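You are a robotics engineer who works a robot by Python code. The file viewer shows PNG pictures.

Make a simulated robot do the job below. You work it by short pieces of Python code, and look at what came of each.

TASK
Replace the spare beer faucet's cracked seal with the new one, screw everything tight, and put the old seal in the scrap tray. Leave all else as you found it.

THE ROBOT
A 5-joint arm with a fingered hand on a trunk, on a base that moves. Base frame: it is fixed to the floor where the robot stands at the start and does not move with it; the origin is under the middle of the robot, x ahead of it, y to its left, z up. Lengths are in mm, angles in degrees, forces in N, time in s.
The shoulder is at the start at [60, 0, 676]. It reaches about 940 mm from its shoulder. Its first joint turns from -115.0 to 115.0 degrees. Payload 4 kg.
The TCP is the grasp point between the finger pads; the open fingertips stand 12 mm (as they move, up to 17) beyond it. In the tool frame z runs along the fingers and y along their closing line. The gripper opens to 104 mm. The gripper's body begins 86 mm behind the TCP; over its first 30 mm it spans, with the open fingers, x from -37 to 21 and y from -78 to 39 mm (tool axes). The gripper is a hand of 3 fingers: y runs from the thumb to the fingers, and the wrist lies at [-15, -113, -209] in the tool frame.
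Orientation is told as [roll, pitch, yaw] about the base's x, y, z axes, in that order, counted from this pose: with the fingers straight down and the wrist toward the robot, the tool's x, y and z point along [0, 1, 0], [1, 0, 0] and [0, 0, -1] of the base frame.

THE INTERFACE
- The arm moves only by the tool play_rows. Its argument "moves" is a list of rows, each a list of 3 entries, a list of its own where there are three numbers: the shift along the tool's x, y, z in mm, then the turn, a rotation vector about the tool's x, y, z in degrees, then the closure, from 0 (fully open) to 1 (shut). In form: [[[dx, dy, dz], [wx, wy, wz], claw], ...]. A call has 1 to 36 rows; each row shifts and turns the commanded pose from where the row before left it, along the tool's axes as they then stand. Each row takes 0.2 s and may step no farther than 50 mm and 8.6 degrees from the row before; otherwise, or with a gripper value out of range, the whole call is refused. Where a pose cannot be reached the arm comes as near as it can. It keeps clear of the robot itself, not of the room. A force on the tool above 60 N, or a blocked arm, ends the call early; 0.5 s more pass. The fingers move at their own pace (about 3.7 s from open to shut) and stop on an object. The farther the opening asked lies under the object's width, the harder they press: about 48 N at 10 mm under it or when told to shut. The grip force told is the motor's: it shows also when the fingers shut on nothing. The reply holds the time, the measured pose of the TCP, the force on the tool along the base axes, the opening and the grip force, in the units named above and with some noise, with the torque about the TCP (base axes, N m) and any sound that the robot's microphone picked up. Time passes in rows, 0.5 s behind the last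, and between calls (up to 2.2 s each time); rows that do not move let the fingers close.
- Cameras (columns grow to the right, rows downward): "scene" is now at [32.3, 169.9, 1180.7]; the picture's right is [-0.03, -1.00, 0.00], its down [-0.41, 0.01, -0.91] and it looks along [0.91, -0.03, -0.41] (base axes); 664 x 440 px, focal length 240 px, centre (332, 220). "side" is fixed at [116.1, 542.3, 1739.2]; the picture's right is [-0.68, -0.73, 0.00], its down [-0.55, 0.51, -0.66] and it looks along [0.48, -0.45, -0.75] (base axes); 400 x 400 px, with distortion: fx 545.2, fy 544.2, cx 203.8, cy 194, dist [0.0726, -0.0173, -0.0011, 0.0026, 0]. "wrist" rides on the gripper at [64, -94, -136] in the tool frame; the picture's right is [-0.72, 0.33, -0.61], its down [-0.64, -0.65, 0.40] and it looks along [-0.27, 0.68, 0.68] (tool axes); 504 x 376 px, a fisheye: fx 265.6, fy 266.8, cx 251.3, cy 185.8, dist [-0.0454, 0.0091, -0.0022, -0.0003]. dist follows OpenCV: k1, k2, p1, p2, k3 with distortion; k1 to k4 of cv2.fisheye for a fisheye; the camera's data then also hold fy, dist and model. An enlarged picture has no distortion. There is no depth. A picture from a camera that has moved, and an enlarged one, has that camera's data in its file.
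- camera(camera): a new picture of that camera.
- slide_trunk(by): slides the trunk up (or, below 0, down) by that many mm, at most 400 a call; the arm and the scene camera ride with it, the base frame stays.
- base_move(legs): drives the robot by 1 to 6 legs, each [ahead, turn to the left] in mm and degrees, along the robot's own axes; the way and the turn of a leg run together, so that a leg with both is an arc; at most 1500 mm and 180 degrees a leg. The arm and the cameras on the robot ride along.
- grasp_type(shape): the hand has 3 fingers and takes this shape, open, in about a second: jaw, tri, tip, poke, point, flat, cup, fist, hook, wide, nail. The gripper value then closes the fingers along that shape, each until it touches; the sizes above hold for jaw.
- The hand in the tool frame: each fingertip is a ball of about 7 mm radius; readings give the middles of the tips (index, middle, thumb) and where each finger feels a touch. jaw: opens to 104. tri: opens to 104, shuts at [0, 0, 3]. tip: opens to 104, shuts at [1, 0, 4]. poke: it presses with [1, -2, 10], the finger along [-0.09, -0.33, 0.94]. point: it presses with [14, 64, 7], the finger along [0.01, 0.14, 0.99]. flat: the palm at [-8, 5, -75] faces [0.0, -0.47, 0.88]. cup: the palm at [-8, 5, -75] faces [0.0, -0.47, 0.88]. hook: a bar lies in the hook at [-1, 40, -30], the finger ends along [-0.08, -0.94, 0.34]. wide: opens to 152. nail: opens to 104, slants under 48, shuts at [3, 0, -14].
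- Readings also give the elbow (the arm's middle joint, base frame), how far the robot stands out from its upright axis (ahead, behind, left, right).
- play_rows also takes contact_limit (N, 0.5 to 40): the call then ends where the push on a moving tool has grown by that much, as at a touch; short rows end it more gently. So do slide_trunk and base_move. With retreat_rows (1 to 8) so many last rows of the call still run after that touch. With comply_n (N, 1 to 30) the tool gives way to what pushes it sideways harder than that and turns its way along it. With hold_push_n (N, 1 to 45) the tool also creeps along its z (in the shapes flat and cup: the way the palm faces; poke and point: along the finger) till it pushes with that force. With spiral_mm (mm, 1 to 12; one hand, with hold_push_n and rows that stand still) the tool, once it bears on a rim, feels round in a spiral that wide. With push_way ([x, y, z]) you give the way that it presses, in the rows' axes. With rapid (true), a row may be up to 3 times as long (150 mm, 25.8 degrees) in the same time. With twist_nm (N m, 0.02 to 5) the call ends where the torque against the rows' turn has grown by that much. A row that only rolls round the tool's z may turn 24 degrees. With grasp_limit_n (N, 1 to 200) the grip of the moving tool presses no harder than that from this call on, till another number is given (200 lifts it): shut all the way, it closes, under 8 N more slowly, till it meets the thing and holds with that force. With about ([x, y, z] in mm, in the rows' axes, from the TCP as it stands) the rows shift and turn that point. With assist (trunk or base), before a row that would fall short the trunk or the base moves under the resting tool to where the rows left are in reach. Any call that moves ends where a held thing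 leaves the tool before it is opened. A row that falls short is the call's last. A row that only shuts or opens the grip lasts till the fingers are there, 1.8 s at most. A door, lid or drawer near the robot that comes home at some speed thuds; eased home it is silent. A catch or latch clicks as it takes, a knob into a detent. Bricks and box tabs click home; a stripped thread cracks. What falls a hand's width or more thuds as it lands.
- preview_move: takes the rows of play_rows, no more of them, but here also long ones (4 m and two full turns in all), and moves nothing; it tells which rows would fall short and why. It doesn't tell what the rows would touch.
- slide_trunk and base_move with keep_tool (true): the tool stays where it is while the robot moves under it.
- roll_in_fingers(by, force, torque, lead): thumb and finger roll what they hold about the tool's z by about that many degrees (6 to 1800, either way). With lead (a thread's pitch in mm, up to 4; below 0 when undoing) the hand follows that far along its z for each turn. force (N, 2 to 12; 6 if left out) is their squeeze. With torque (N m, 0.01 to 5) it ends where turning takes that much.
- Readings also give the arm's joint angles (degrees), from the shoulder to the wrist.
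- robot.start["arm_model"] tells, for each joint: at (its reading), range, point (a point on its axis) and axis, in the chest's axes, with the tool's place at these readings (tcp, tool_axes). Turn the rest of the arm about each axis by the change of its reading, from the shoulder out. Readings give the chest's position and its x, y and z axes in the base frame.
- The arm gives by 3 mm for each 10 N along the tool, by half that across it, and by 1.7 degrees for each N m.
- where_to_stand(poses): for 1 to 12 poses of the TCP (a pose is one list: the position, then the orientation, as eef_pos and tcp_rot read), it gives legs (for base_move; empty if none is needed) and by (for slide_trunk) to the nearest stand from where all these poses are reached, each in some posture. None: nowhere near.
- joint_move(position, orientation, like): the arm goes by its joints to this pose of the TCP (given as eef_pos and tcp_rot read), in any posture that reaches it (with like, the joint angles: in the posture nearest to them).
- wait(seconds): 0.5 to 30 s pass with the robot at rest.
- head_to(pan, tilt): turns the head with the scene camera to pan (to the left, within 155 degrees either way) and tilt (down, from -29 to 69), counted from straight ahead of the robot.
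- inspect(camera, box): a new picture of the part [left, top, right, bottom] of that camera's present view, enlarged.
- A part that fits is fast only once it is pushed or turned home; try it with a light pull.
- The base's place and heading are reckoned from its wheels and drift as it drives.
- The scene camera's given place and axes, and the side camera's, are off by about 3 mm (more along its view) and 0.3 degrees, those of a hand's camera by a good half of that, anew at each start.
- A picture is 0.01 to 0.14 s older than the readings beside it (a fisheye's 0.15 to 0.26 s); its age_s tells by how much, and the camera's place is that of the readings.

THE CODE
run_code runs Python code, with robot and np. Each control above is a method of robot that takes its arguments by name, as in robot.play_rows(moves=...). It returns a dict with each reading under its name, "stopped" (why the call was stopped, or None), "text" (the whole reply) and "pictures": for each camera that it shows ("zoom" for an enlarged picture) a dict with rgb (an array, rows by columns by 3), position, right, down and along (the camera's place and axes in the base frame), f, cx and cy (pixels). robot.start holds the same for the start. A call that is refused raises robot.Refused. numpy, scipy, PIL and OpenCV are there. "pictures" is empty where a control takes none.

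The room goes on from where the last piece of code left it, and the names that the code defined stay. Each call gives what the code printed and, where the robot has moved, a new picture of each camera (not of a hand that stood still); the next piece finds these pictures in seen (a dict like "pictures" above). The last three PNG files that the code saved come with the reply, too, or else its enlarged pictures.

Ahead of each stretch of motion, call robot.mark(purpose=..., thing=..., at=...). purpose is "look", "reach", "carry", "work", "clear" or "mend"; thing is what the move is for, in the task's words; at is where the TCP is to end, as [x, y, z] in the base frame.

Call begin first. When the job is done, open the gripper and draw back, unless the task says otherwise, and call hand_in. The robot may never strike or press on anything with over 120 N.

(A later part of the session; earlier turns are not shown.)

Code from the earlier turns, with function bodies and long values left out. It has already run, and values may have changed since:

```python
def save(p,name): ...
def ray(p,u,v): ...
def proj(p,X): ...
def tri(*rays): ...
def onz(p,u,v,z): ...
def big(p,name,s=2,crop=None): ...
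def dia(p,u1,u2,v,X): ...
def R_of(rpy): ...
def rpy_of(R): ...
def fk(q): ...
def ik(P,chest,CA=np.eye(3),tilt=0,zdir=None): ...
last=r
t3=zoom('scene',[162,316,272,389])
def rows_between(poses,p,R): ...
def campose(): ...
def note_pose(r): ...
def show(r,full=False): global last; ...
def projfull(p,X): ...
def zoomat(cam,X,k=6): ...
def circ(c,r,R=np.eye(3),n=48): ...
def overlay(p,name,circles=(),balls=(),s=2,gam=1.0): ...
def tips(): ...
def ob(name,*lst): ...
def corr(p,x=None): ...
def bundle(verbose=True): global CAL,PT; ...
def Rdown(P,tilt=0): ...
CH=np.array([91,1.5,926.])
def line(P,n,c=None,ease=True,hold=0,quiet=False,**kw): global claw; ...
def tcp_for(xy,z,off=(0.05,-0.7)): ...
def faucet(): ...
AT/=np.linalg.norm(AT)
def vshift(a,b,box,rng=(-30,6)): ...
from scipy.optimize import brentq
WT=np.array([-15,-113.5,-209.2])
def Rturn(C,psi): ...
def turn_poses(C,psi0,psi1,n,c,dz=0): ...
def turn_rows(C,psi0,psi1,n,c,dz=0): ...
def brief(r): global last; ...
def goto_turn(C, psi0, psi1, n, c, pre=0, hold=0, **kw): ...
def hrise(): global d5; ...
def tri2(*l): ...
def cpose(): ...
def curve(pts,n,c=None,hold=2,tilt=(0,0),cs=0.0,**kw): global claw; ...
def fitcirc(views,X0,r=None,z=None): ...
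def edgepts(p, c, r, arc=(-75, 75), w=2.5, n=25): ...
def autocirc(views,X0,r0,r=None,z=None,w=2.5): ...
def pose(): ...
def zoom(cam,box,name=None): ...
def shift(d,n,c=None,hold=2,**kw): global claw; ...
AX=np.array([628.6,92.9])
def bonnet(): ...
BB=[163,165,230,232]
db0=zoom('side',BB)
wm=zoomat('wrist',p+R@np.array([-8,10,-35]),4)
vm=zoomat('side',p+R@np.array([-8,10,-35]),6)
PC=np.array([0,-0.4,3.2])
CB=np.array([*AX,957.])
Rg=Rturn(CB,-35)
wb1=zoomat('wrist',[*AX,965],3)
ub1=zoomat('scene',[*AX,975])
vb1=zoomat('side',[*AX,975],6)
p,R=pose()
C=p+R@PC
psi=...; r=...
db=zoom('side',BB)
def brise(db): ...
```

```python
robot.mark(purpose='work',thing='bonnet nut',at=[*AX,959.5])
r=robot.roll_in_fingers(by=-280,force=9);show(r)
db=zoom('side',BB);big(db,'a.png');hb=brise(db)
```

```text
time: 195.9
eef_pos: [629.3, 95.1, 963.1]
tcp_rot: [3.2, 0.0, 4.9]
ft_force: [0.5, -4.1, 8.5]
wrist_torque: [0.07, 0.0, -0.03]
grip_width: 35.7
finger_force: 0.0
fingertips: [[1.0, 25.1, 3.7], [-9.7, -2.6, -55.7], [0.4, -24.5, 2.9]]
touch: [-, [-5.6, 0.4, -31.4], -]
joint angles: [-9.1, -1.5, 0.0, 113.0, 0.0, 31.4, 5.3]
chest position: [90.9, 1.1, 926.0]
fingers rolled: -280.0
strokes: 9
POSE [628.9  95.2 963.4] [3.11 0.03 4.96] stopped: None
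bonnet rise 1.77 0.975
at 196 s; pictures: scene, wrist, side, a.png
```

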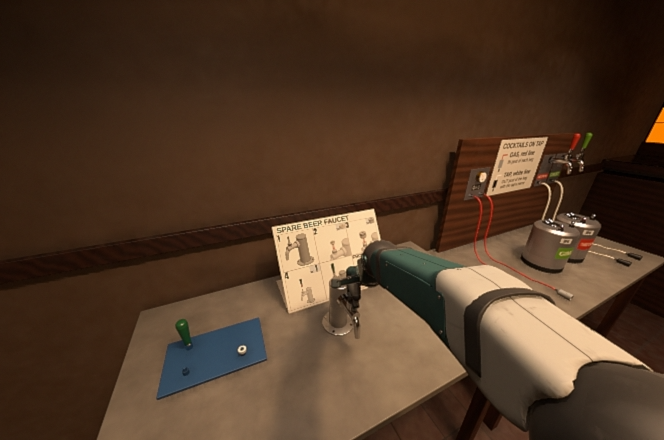

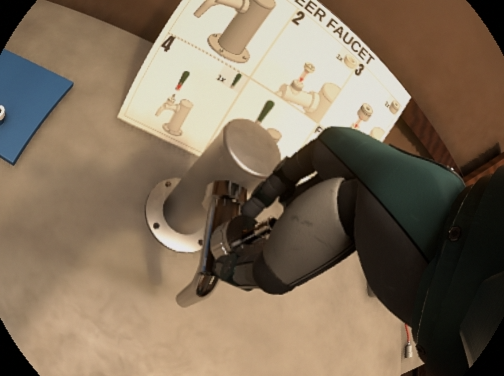

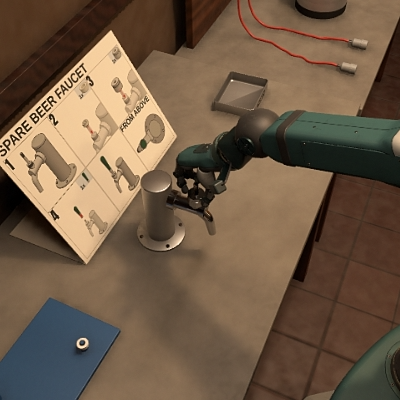

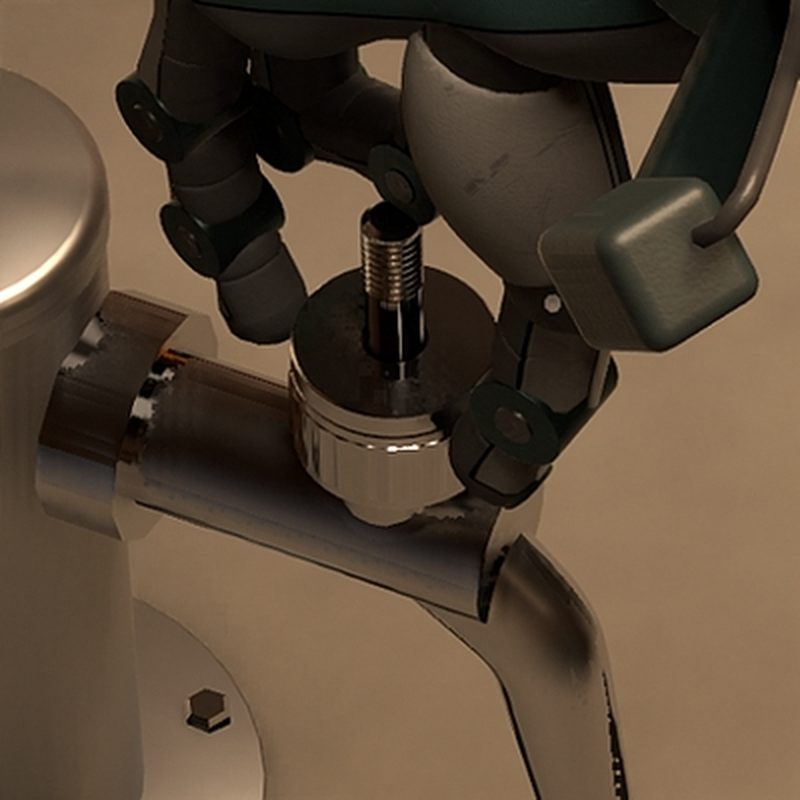

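```python
robot.mark(purpose='work',thing='bonnet nut',at=[*AX,963.5])
cl=1-38/104
r=robot.play_rows(moves=turn_rows(np.array([*AX,956.]),-4,-10,3,cl,dz=4));claw=cl;brief(r)
if np.linalg.norm(r['ft_force'])<4:
    r=robot.roll_in_fingers(by=-280,force=9);show(r)
    db=zoom('side',BB);big(db,'a.png');hb=brise(db)
```

```text
t 197.0 pinch [628.6  94.9 959.5] rpy [ 7.4 -0.1 -1. ] F [-0.2, -1.1, 0.1] T [-0.01, 0.01, -0.01] w 37.6 0.1 None None 
time: 217.9
eef_pos: [629.3, 94.1, 962.3]
tcp_rot: [7.2, 0.0, -1.1]
ft_force: [-0.4, 0.3, 0.3]
mean force: [0.83, 0.23, -0.05]
wrist_torque: [0.02, 0.01, -0.01]
grip_width: 35.8
finger_force: 0.1
fingertips: [[0.8, 26.2, 5.1], [-7.5, -2.7, -50.8], [1.1, -26.7, 3.9]]
joint angles: [-8.4, -2.0, 0.0, 114.2, 0.0, 30.3, 12.0]
chest position: [91.1, 1.5, 926.0]
fingers rolled: -281.0
strokes: 9
POSE [629.2  94.  962.3] [ 7.32 -0.01 -1.04] stopped: None
bonnet rise 3.31 0.974
at 218 s; pictures: scene, wrist, side, a.png
```

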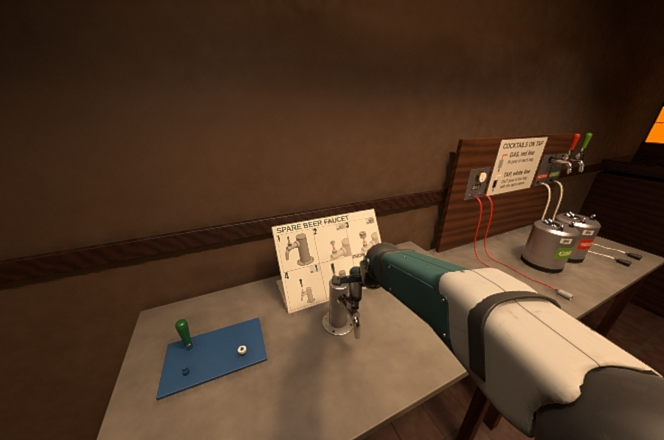

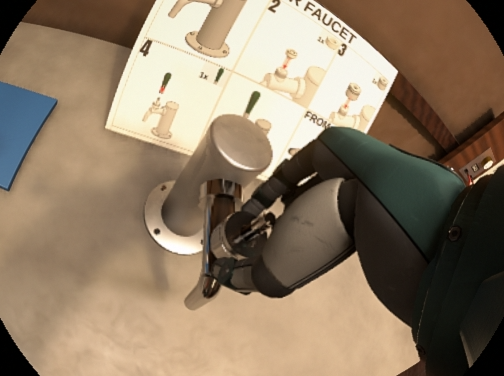

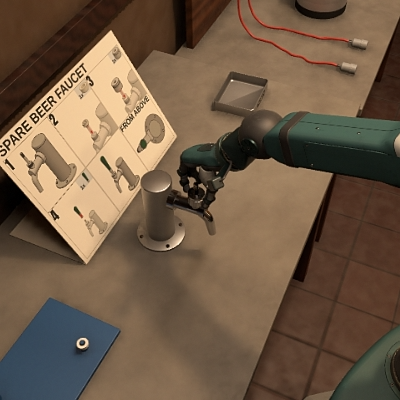

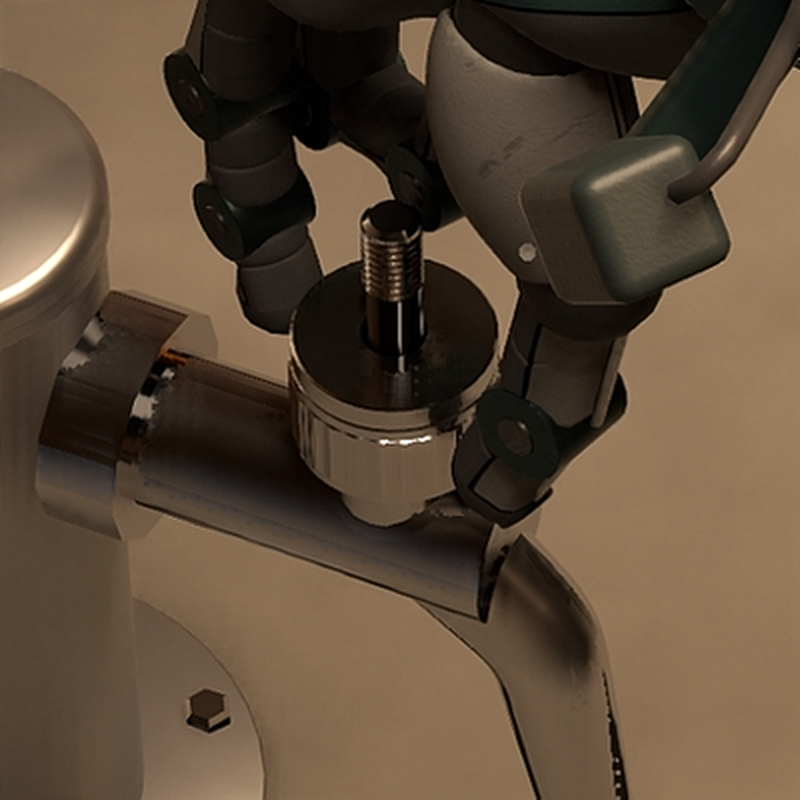

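```python
robot.mark(purpose='work',thing='bonnet nut',at=[*AX,962.5])
for i in range(5):
    r=robot.roll_in_fingers(by=-120,force=9);brief(r);print(r['fingers rolled'],r['strokes'])
    db=zoom('side',BB);h2=brise(db);dh=h2-hb;hb=h2
    if r['stopped'] or dh<0.45 or np.linalg.norm(r['ft_force'])>5: break
big(db,'a.png')
```

```text
t 230.9 pinch [628.8  94.4 959.2] rpy [ 7.3 -0.  -1. ] F [0.83, -0.16, 0.18] T [-0.01, 0.0, -0.01] w 37.1 0.2 None None 
-119.0 5
bonnet rise 3.94 0.975
t 244.0 pinch [628.8  94.4 959.2] rpy [ 7.3 -0.  -1. ] F [0.59, -0.68, -0.03] T [-0.03, 0.01, -0.01] w 38.1 0.1 None None 
-119.0 5
bonnet rise 4.57 0.971
t 255.2 pinch [628.8  94.4 959.2] rpy [ 7.3 -0.  -1. ] F [0.63, 0.02, -0.05] T [0.0, 0.02, -0.01] w 38.8 0.1 None None 
-120.0 4
bonnet rise 4.9 0.974
at 255 s; pictures: scene, wrist, side, a.png
```

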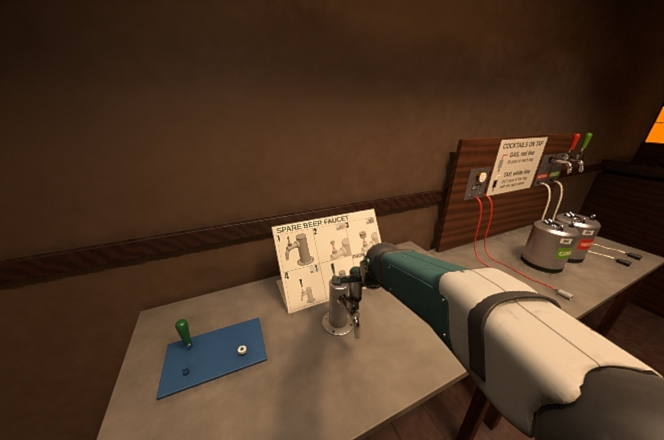

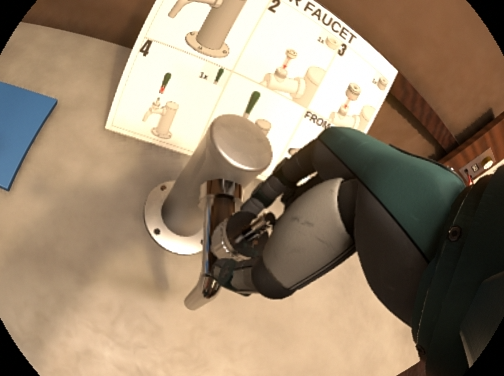

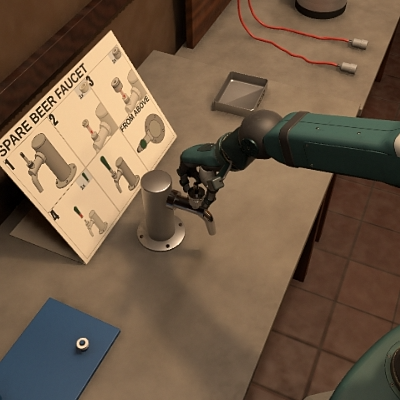

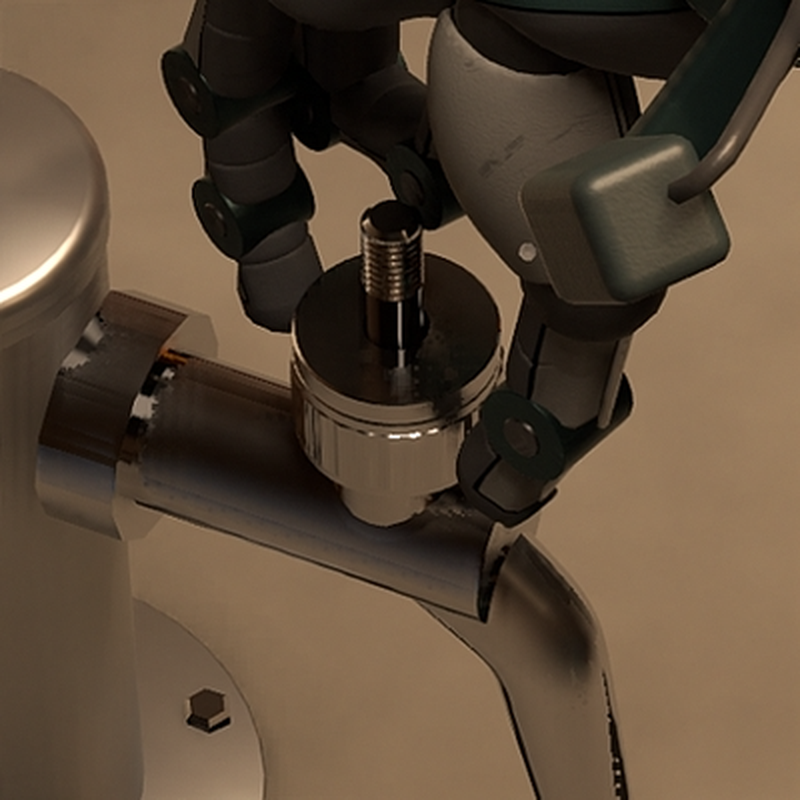

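```python
ROLL=7.3
_Rdown0=Rdown
def Rlean(P,b):
    y0=rpy_of(_Rdown0(P))[2]
    def g(yaw):
        R=R_of([b,0,yaw]);W=np.array(P)+R@WT-(CH+[60,0,0]);a=R@AT
        return W[0]*a[1]-W[1]*a[0]
    return R_of([b,0,brentq(g,y0-60,y0+60)])
def Rturn(C,psi):
    yaw=rpy_of(_Rdown0(C))[2]+psi
    def g(b):
        R=R_of([b,0,yaw]);W=C+R@(WT-PC)-(CH+[60,0,0]);a=R@AT
        return W[0]*a[1]-W[1]*a[0]
    return R_of([brentq(g,-60,60),0,yaw])
def Rdown(P,tilt=0): return _Rdown0(P,tilt) if tilt else Rlean(P,ROLL)
robot.mark(purpose='reach',thing='bonnet nut',at=[*AX,962.5])
r=shift([0,-1.8,0],1,c=1.0,hold=3,grasp_limit_n=12)
BG,BGR=pose()
robot.mark(purpose='carry',thing='bonnet nut',at=(BG+[0,0,62]).tolist())
r=shift([0,0,62],13,contact_limit=5)
wb2=zoomat('wrist',[*AX,1000],3);overlay(corr(wb2),'a.png',gam=.7)
ub2=zoomat('scene',[*AX,985]);overlay(corr(ub2),'b.png',gam=.7)
vb2=zoomat('side',[*AX,990],6);overlay(corr(vb2),'c.png',gam=.7)
```

```text
time: 256.5
eef_pos: [628.2, 92.1, 962.5]
tcp_rot: [7.1, 0.0, -1.2]
ft_force: [1.4, 1.5, -0.7]
mean force: [0.41, 0.82, -0.08]
wrist_torque: [0.02, -0.01, 0.01]
grip_width: 26.8
finger_force: 12.0
fingertips: [[0.4, 19.7, 3.2], [-8.7, -4.8, -51.7], [-0.3, -20.7, 3.1]]
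touch: [[0.6, 15.8, 4.2], -, [-0.3, -15.4, 2.8]]
joint angles: [-8.3, -2.1, 0.0, 114.2, 0.0, 30.2, 11.9]
joints allow a turn about the tool's z of: [0.0, 0.0]
chest position: [91.2, 1.6, 926.0]
POSE [628.5  91.9 962.8] [ 7.19 -0.06 -1.11] stopped: None
time: 259.8
eef_pos: [628.3, 92.9, 1023.5]
tcp_rot: [7.1, 0.0, -1.2]
ft_force: [-1.2, 0.5, -0.1]
mean force: [0.09, -0.06, -0.11]
wrist_torque: [-0.06, 0.02, 0.01]
grip_width: 26.7
finger_force: 11.8
fingertips: [[0.4, 19.7, 3.2], [-9.1, -2.1, -58.2], [-0.3, -20.7, 3.1]]
touch: [[0.5, 16.2, 3.6], -, [0.2, -16.0, 2.8]]
joint angles: [-8.3, -4.3, 0.0, 106.4, 0.0, 40.2, 11.9]
joints allow a turn about the tool's z of: [0.0, 0.0]
chest position: [91.2, 1.5, 926.0]
POSE [ 628.3   92.5 1024. ] [ 7.27  0.01 -1.19] stopped: None
at 260 s; pictures: scene, wrist, side, a.png, b.png, c.png
```

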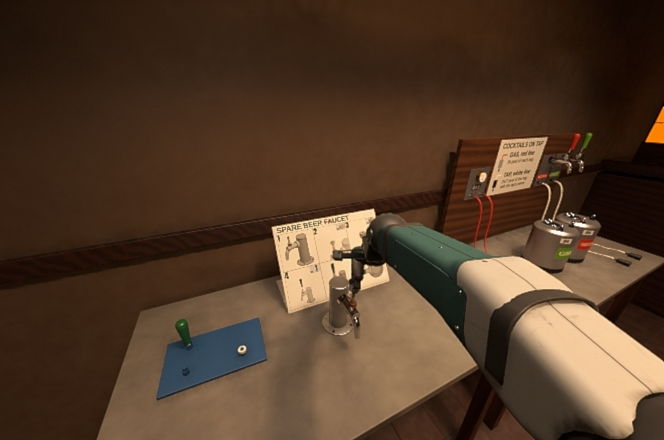

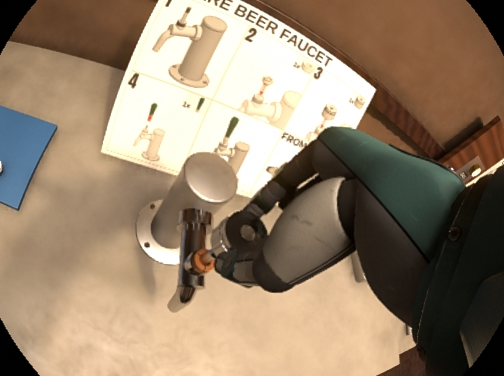

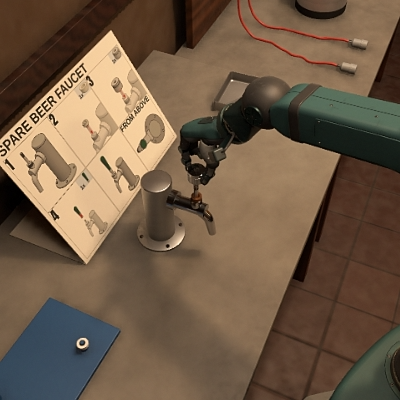

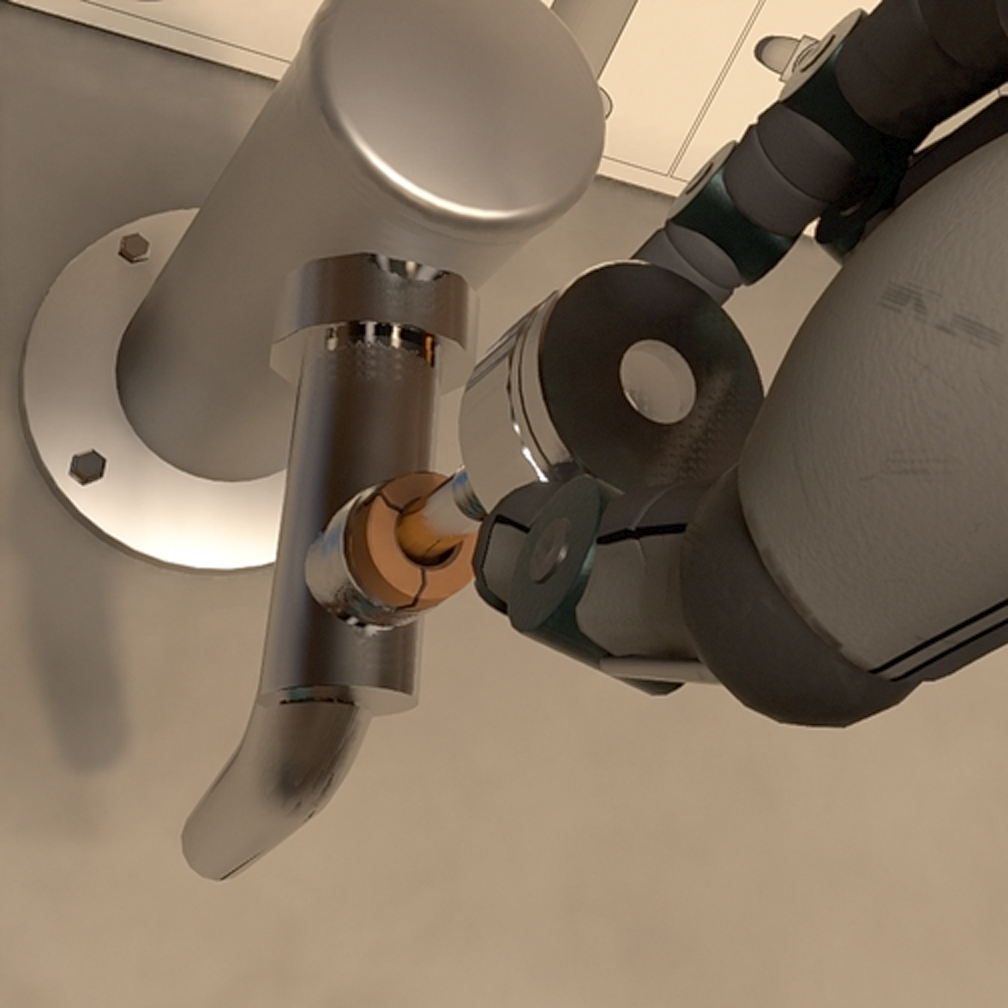

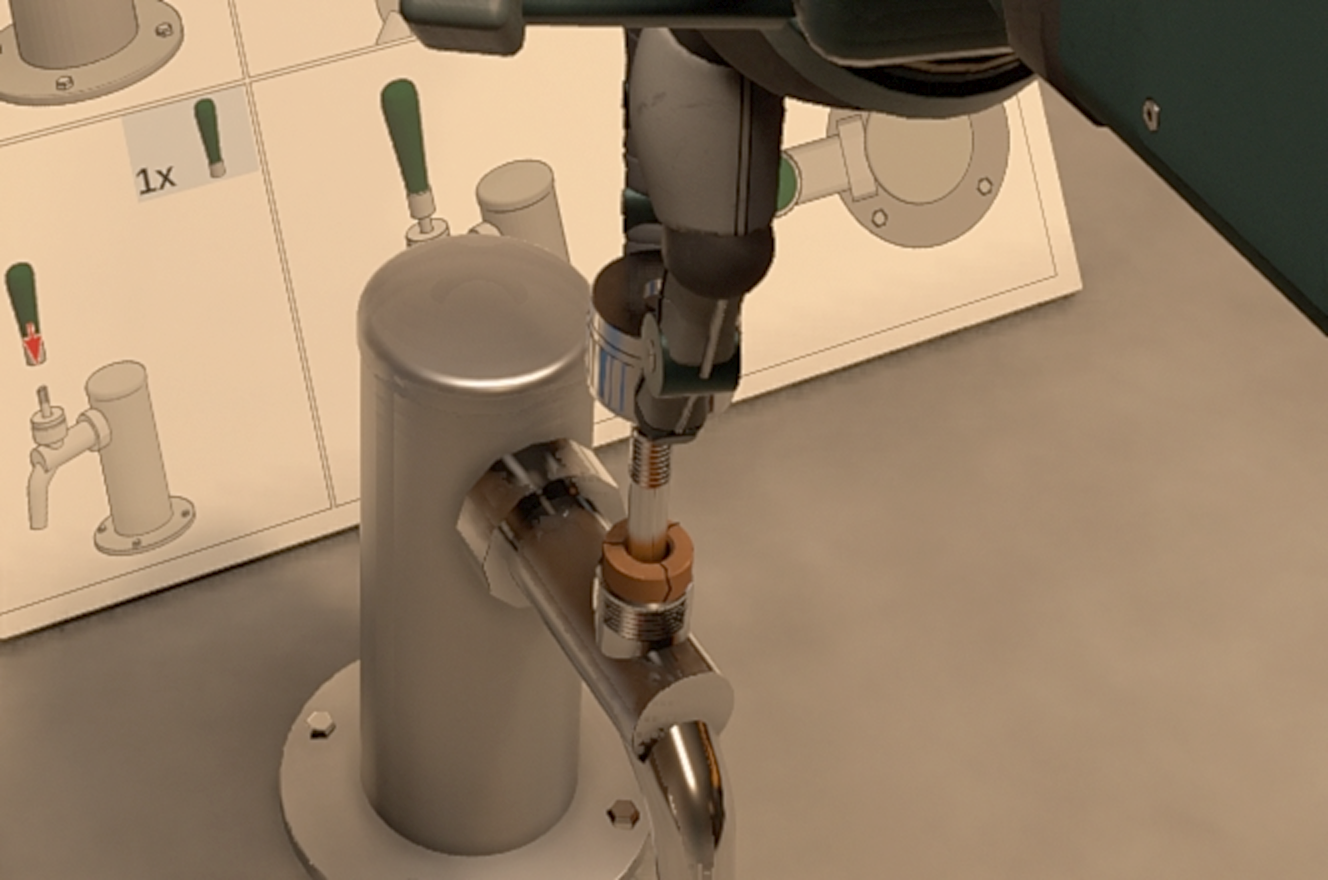

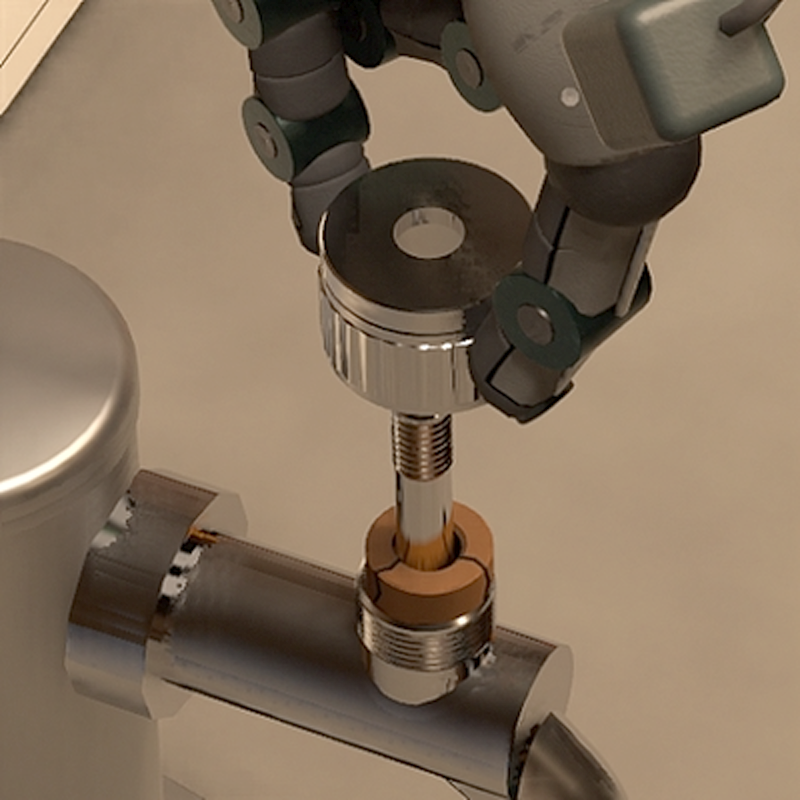

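```python
p,R=pose()
bt=tri2((wb2,658,381),(vb2,429,233));print(bt,R.T@(bt[0]-p))
b1=autocirc([(wb2,(-180,170)),(vb2,(-180,170))],bt[0],5.5);print('hole',b1)
b2=autocirc([(wb2,(-150,20)),(vb2,(-200,20)),(ub2,(-160,-40))],b1[0][:3],16.2);print('top',b2)
b3=autocirc([(vb2,(-80,20)),(ub2,(-80,-30)),(wb2,(-70,0))],b2[0][:3]-[0,0,22.3],16.7,r=16.7);print('bottom',b3)
os_=autocirc([(vb2,(-140,140)),(ub2,(-130,130)),(wb2,(-110,110))],[628,92.6,958.5],10.3,w=4);print('old seal top',os_)
osb=autocirc([(vb2,(-60,60)),(ub2,(-60,60))],os_[0][:3]-[0,0,8],10.3,r=os_[0][3],w=2);print('old seal bottom',osb)
c=[(b1[0][:3],b1[0][3]),(b2[0][:3],b2[0][3]),(b2[0][:3]-[0,0,22.3],16.7),(os_[0][:3],os_[0][3]),(osb[0][:3],osb[0][3])]
overlay(corr(wb2),'a.png',c,gam=.7);overlay(corr(ub2),'b.png',c,gam=.7);overlay(corr(vb2),'c.png',c,gam=.7)
dseal0=zoom('side',BB)
```

```text
(array([ 626.1,   92.9, 1033.8]), [0.0, 0.0]) [ 1.63386876 -2.16816841 -9.64261638]
hole (array([ 626.23,   92.81, 1033.58,    5.3 ]), 0.033, [25, 25])
top (array([ 627.48,   91.66, 1031.37,   16.25]), 0.079, [25, 25, 24])
bottom (array([ 627.08,   91.89, 1009.95,   16.7 ]), 0.144, [23, 23, 24])
old seal top (array([628.36,  92.3 , 960.01,  10.2 ]), 0.11, [25, 25, 24])
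old seal bottom (array([628.79,  92.02, 950.46,  10.2 ]), 0.235, [14, 25])
at 260 s; pictures: a.png, b.png, c.png
```

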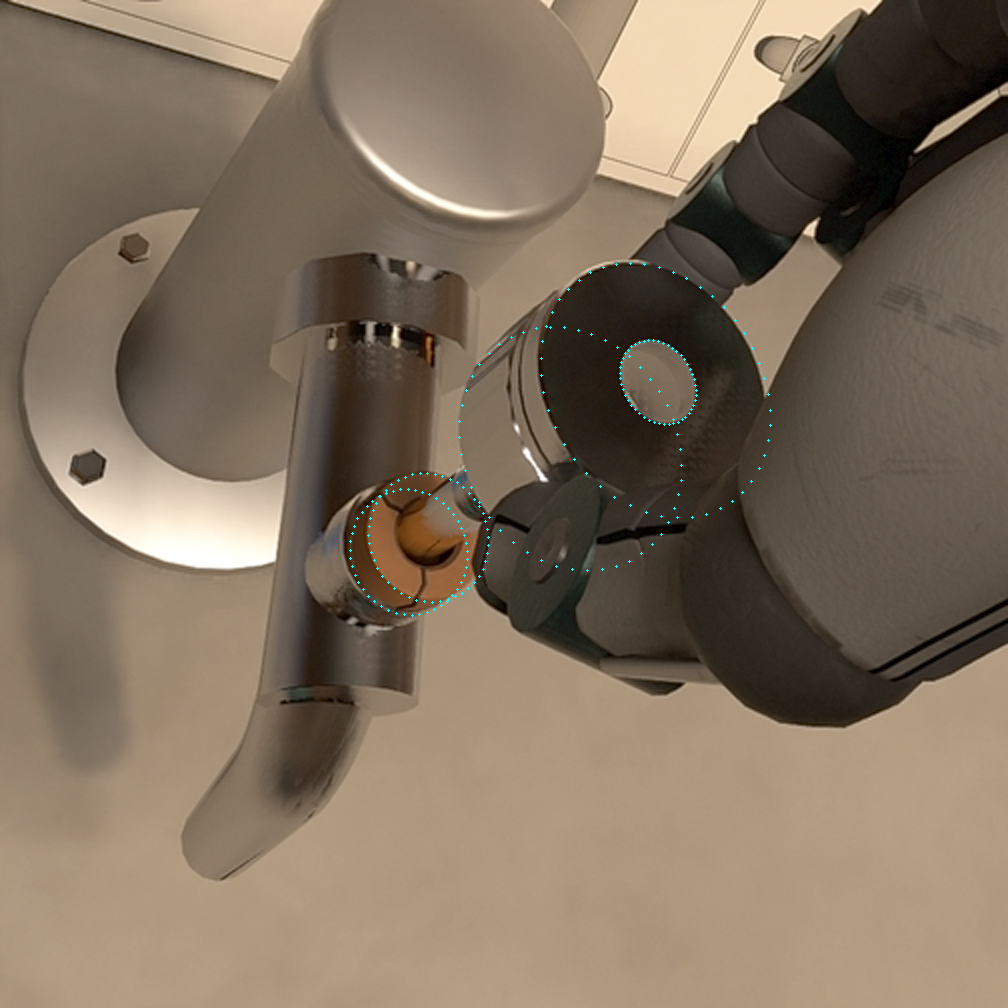

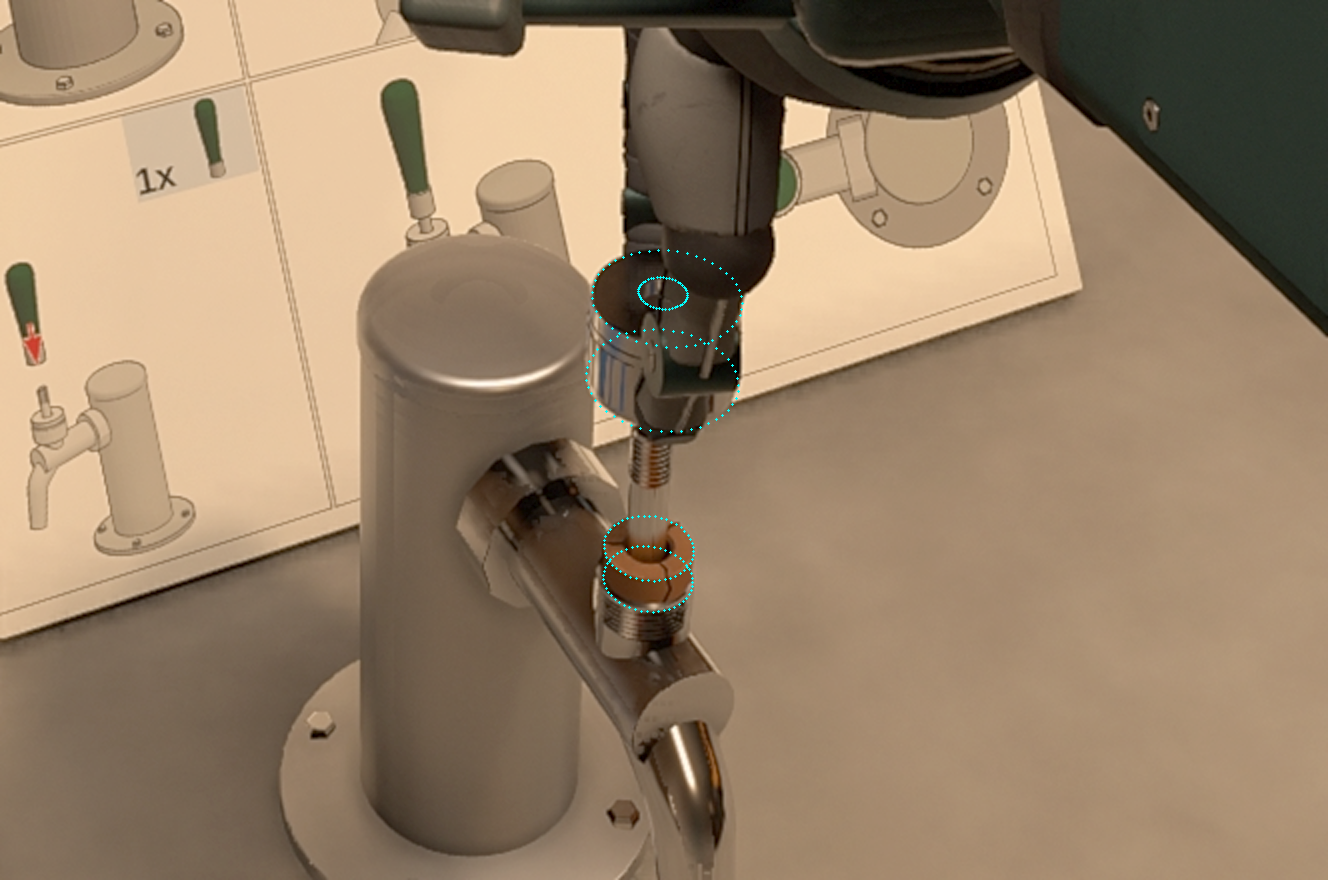

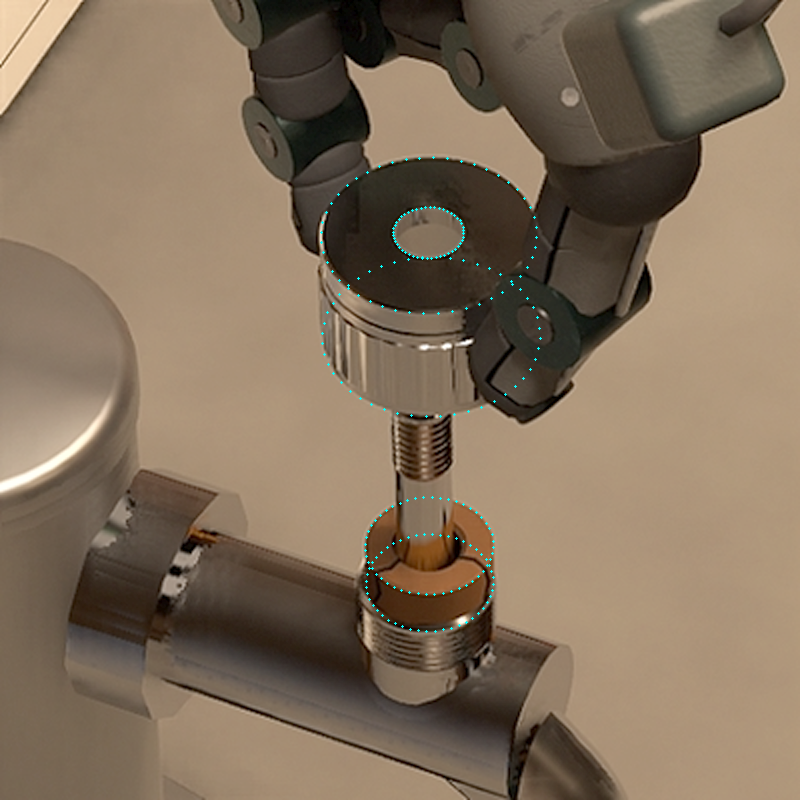

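```python
p,R=pose();BT=R.T@(b2[0][:3]-p);print(BT)
def tcp_at(X,off):
    P=np.array(X,float)
    for i in range(3): P=np.array(X,float)-Rdown(P)@off
    return P
P2=PT['p2'].copy()
G=tcp_at(P2+[-0.5,-0.3,12+22],BT)
robot.mark(purpose='carry',thing='bonnet nut',at=G.tolist())
r=curve([[590,250,1040],[G[0],G[1]-10,1010],[G[0],G[1],960],G],20)
wc=zoomat('wrist',P2+[0,0,15],4);uc=zoomat('scene',P2+[0,0,15])
p,R=pose();X=p+R@BT
c=[(X,16.25),(X,5.3),(X-[0,0,22],16.7),(P2,3.3),([P2[0],P2[1],808.4],8.5)]
overlay(corr(wc),'a.png',c,gam=.7);overlay(corr(uc),'b.png',c,gam=.7);print(X)
```

```text
[ 0.12485738 -0.7625409  -7.38562813]
time: 264.3
eef_pos: [545.9, 529.2, 856.1]
tcp_rot: [7.3, 0.5, 41.9]
ft_force: [0.2, -0.1, -0.9]
mean force: [-0.03, 0.35, -0.42]
wrist_torque: [0.05, -0.02, 0.02]
grip_width: 26.7
finger_force: 12.7
fingertips: [[0.4, 19.7, 3.2], [-9.5, -1.5, -59.1], [-0.3, -20.7, 3.1]]
touch: [[0.2, 16.5, 4.2], -, [0.6, -16.4, 2.9]]
joint angles: [-51.5, 31.9, 0.0, 85.8, 0.0, 25.2, 12.1]
joints allow a turn about the tool's z of: [0.0, 0.0]
chest position: [91.2, 1.6, 926.0]
POSE [544.7 529.5 856.3] [ 7.27  0.5  41.86] stopped: None
[544.73267865 528.44060156 863.66864609]
at 264 s; pictures: scene, wrist, side, a.png, b.png
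```

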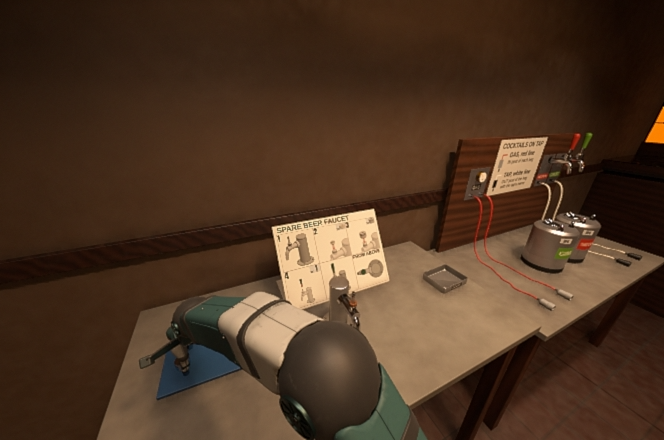

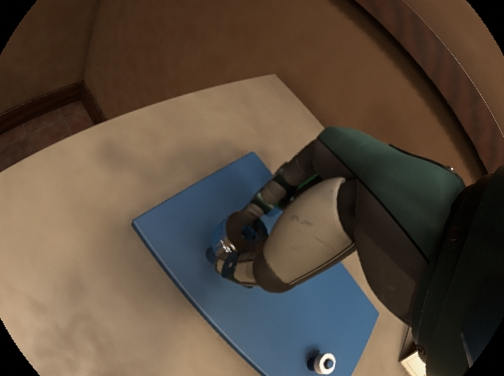

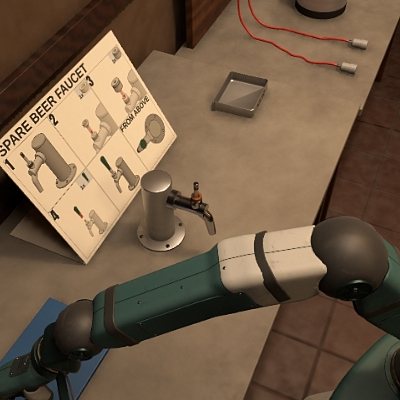

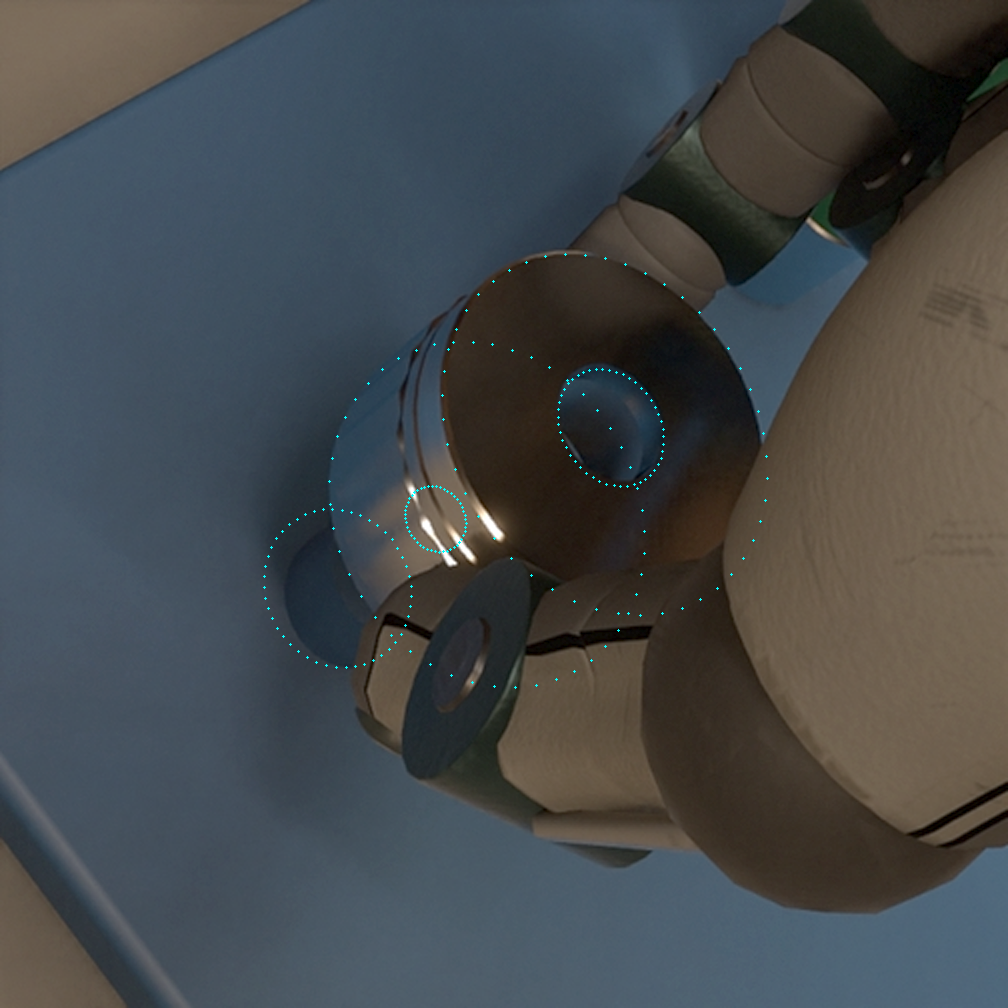

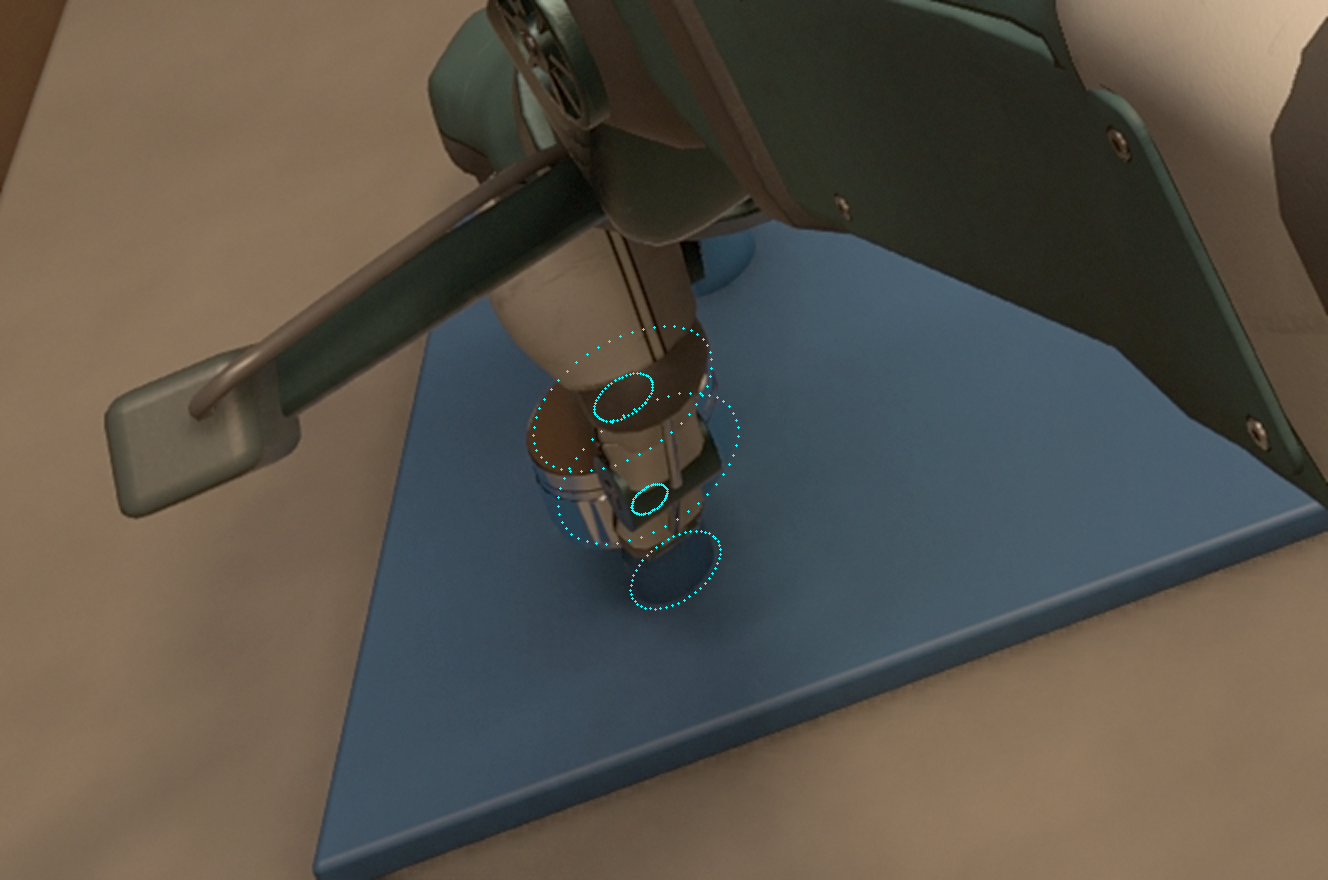

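```python
pb=fitcirc([(wc,[(325,530),(300,552),(287,580),(286,605),(297,637),(322,659),(345,665)])],[544,530,808.4],r=8.2,z=808.4);print(pb)
print('peg scene',autocirc([(t3,(-75,75))],[544.4,530.6,808.4],8.3,z=808.4))
print('peg wrist',autocirc([(wc,(-70,60))],pb[0][:3],8.2,z=808.4))
print('peg both',autocirc([(wc,(-70,60)),(uc,(-70,70))],pb[0][:3],8.2,w=4))
print('bonnet wrist',autocirc([(wc,(-170,10))],X,16.25,z=X[2]))
print('bonnet both',autocirc([(wc,(-170,10)),(uc,(-125,-35))],X+[-.5,.5,0],16.25,w=3.5))
print(last['eef_pos'],cpose()[0])
```

```text
(array([546.21, 529.1 , 808.4 ,   8.17]), 0.26)
peg scene (array([544.37, 530.7 , 808.4 ,   7.46]), 0.024, [25])
peg wrist (array([545.22, 529.21, 808.4 ,   7.46]), 0.022, [25])
peg both (array([543.45, 529.01, 809.53,   6.63]), 0.234, [25, 21])
bonnet wrist (array([544.48, 528.88, 863.67,  16.02]), 0.042, [25])
bonnet both (array([542.75, 527.5 , 865.58,  16.65]), 0.121, [19, 25])
[545.9, 529.2, 856.1] [543.52301369 529.82031397 856.54033142]
at 264 s; pictures: none, as the robot has not moved
```

```python
robot.mark(purpose='carry',thing='bonnet nut',at=[545.3,529.8,823])
r=shift([0.6,0.3,-37],18,contact_limit=3)
wc=zoomat('wrist',P2+[0,0,0],4);uc=zoomat('scene',P2+[0,0,15])
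p,R=pose();X=p+R@BT
c=[(X,16.25),(X,5.3),(X-[0,0,22],16.7),(P2,3.3)]
overlay(corr(wc),'a.png',c,gam=.7);overlay(corr(uc),'b.png',gam=.7);print(X)
```

```text
time: 268.0
eef_pos: [546.0, 530.7, 828.0]
tcp_rot: [7.3, 0.6, 41.8]
ft_force: [-1.0, -0.5, 0.3]
wrist_torque: [0.02, 0.03, 0.01]
grip_width: 26.9
finger_force: 12.1
fingertips: [[0.4, 19.7, 3.2], [-9.5, -1.5, -59.1], [0.4, -22.2, 3.5]]
touch: [[-0.5, 15.8, 3.9], -, [0.1, -16.5, 2.7]]
joint angles: [-51.4, 34.1, 0.0, 87.0, 0.0, 21.8, 12.0]
joints allow a turn about the tool's z of: [0.0, 0.0]
chest position: [91.1, 1.6, 926.0]
stopped in row 16: the force on the tool changed by as much as was asked; the commanded pose now lies on the row's line, as far along as the tool got
POSE [546.  531.1 828.3] [ 7.18  0.53 41.86] stopped: stopped in row 16: the force on the tool changed by as much as was asked; the commanded pose now lies on the row's line, as far along as the tool got
[546.02875231 530.00661492 835.63789151]
at 268 s; pictures: scene, wrist, side, a.png, b.png
```

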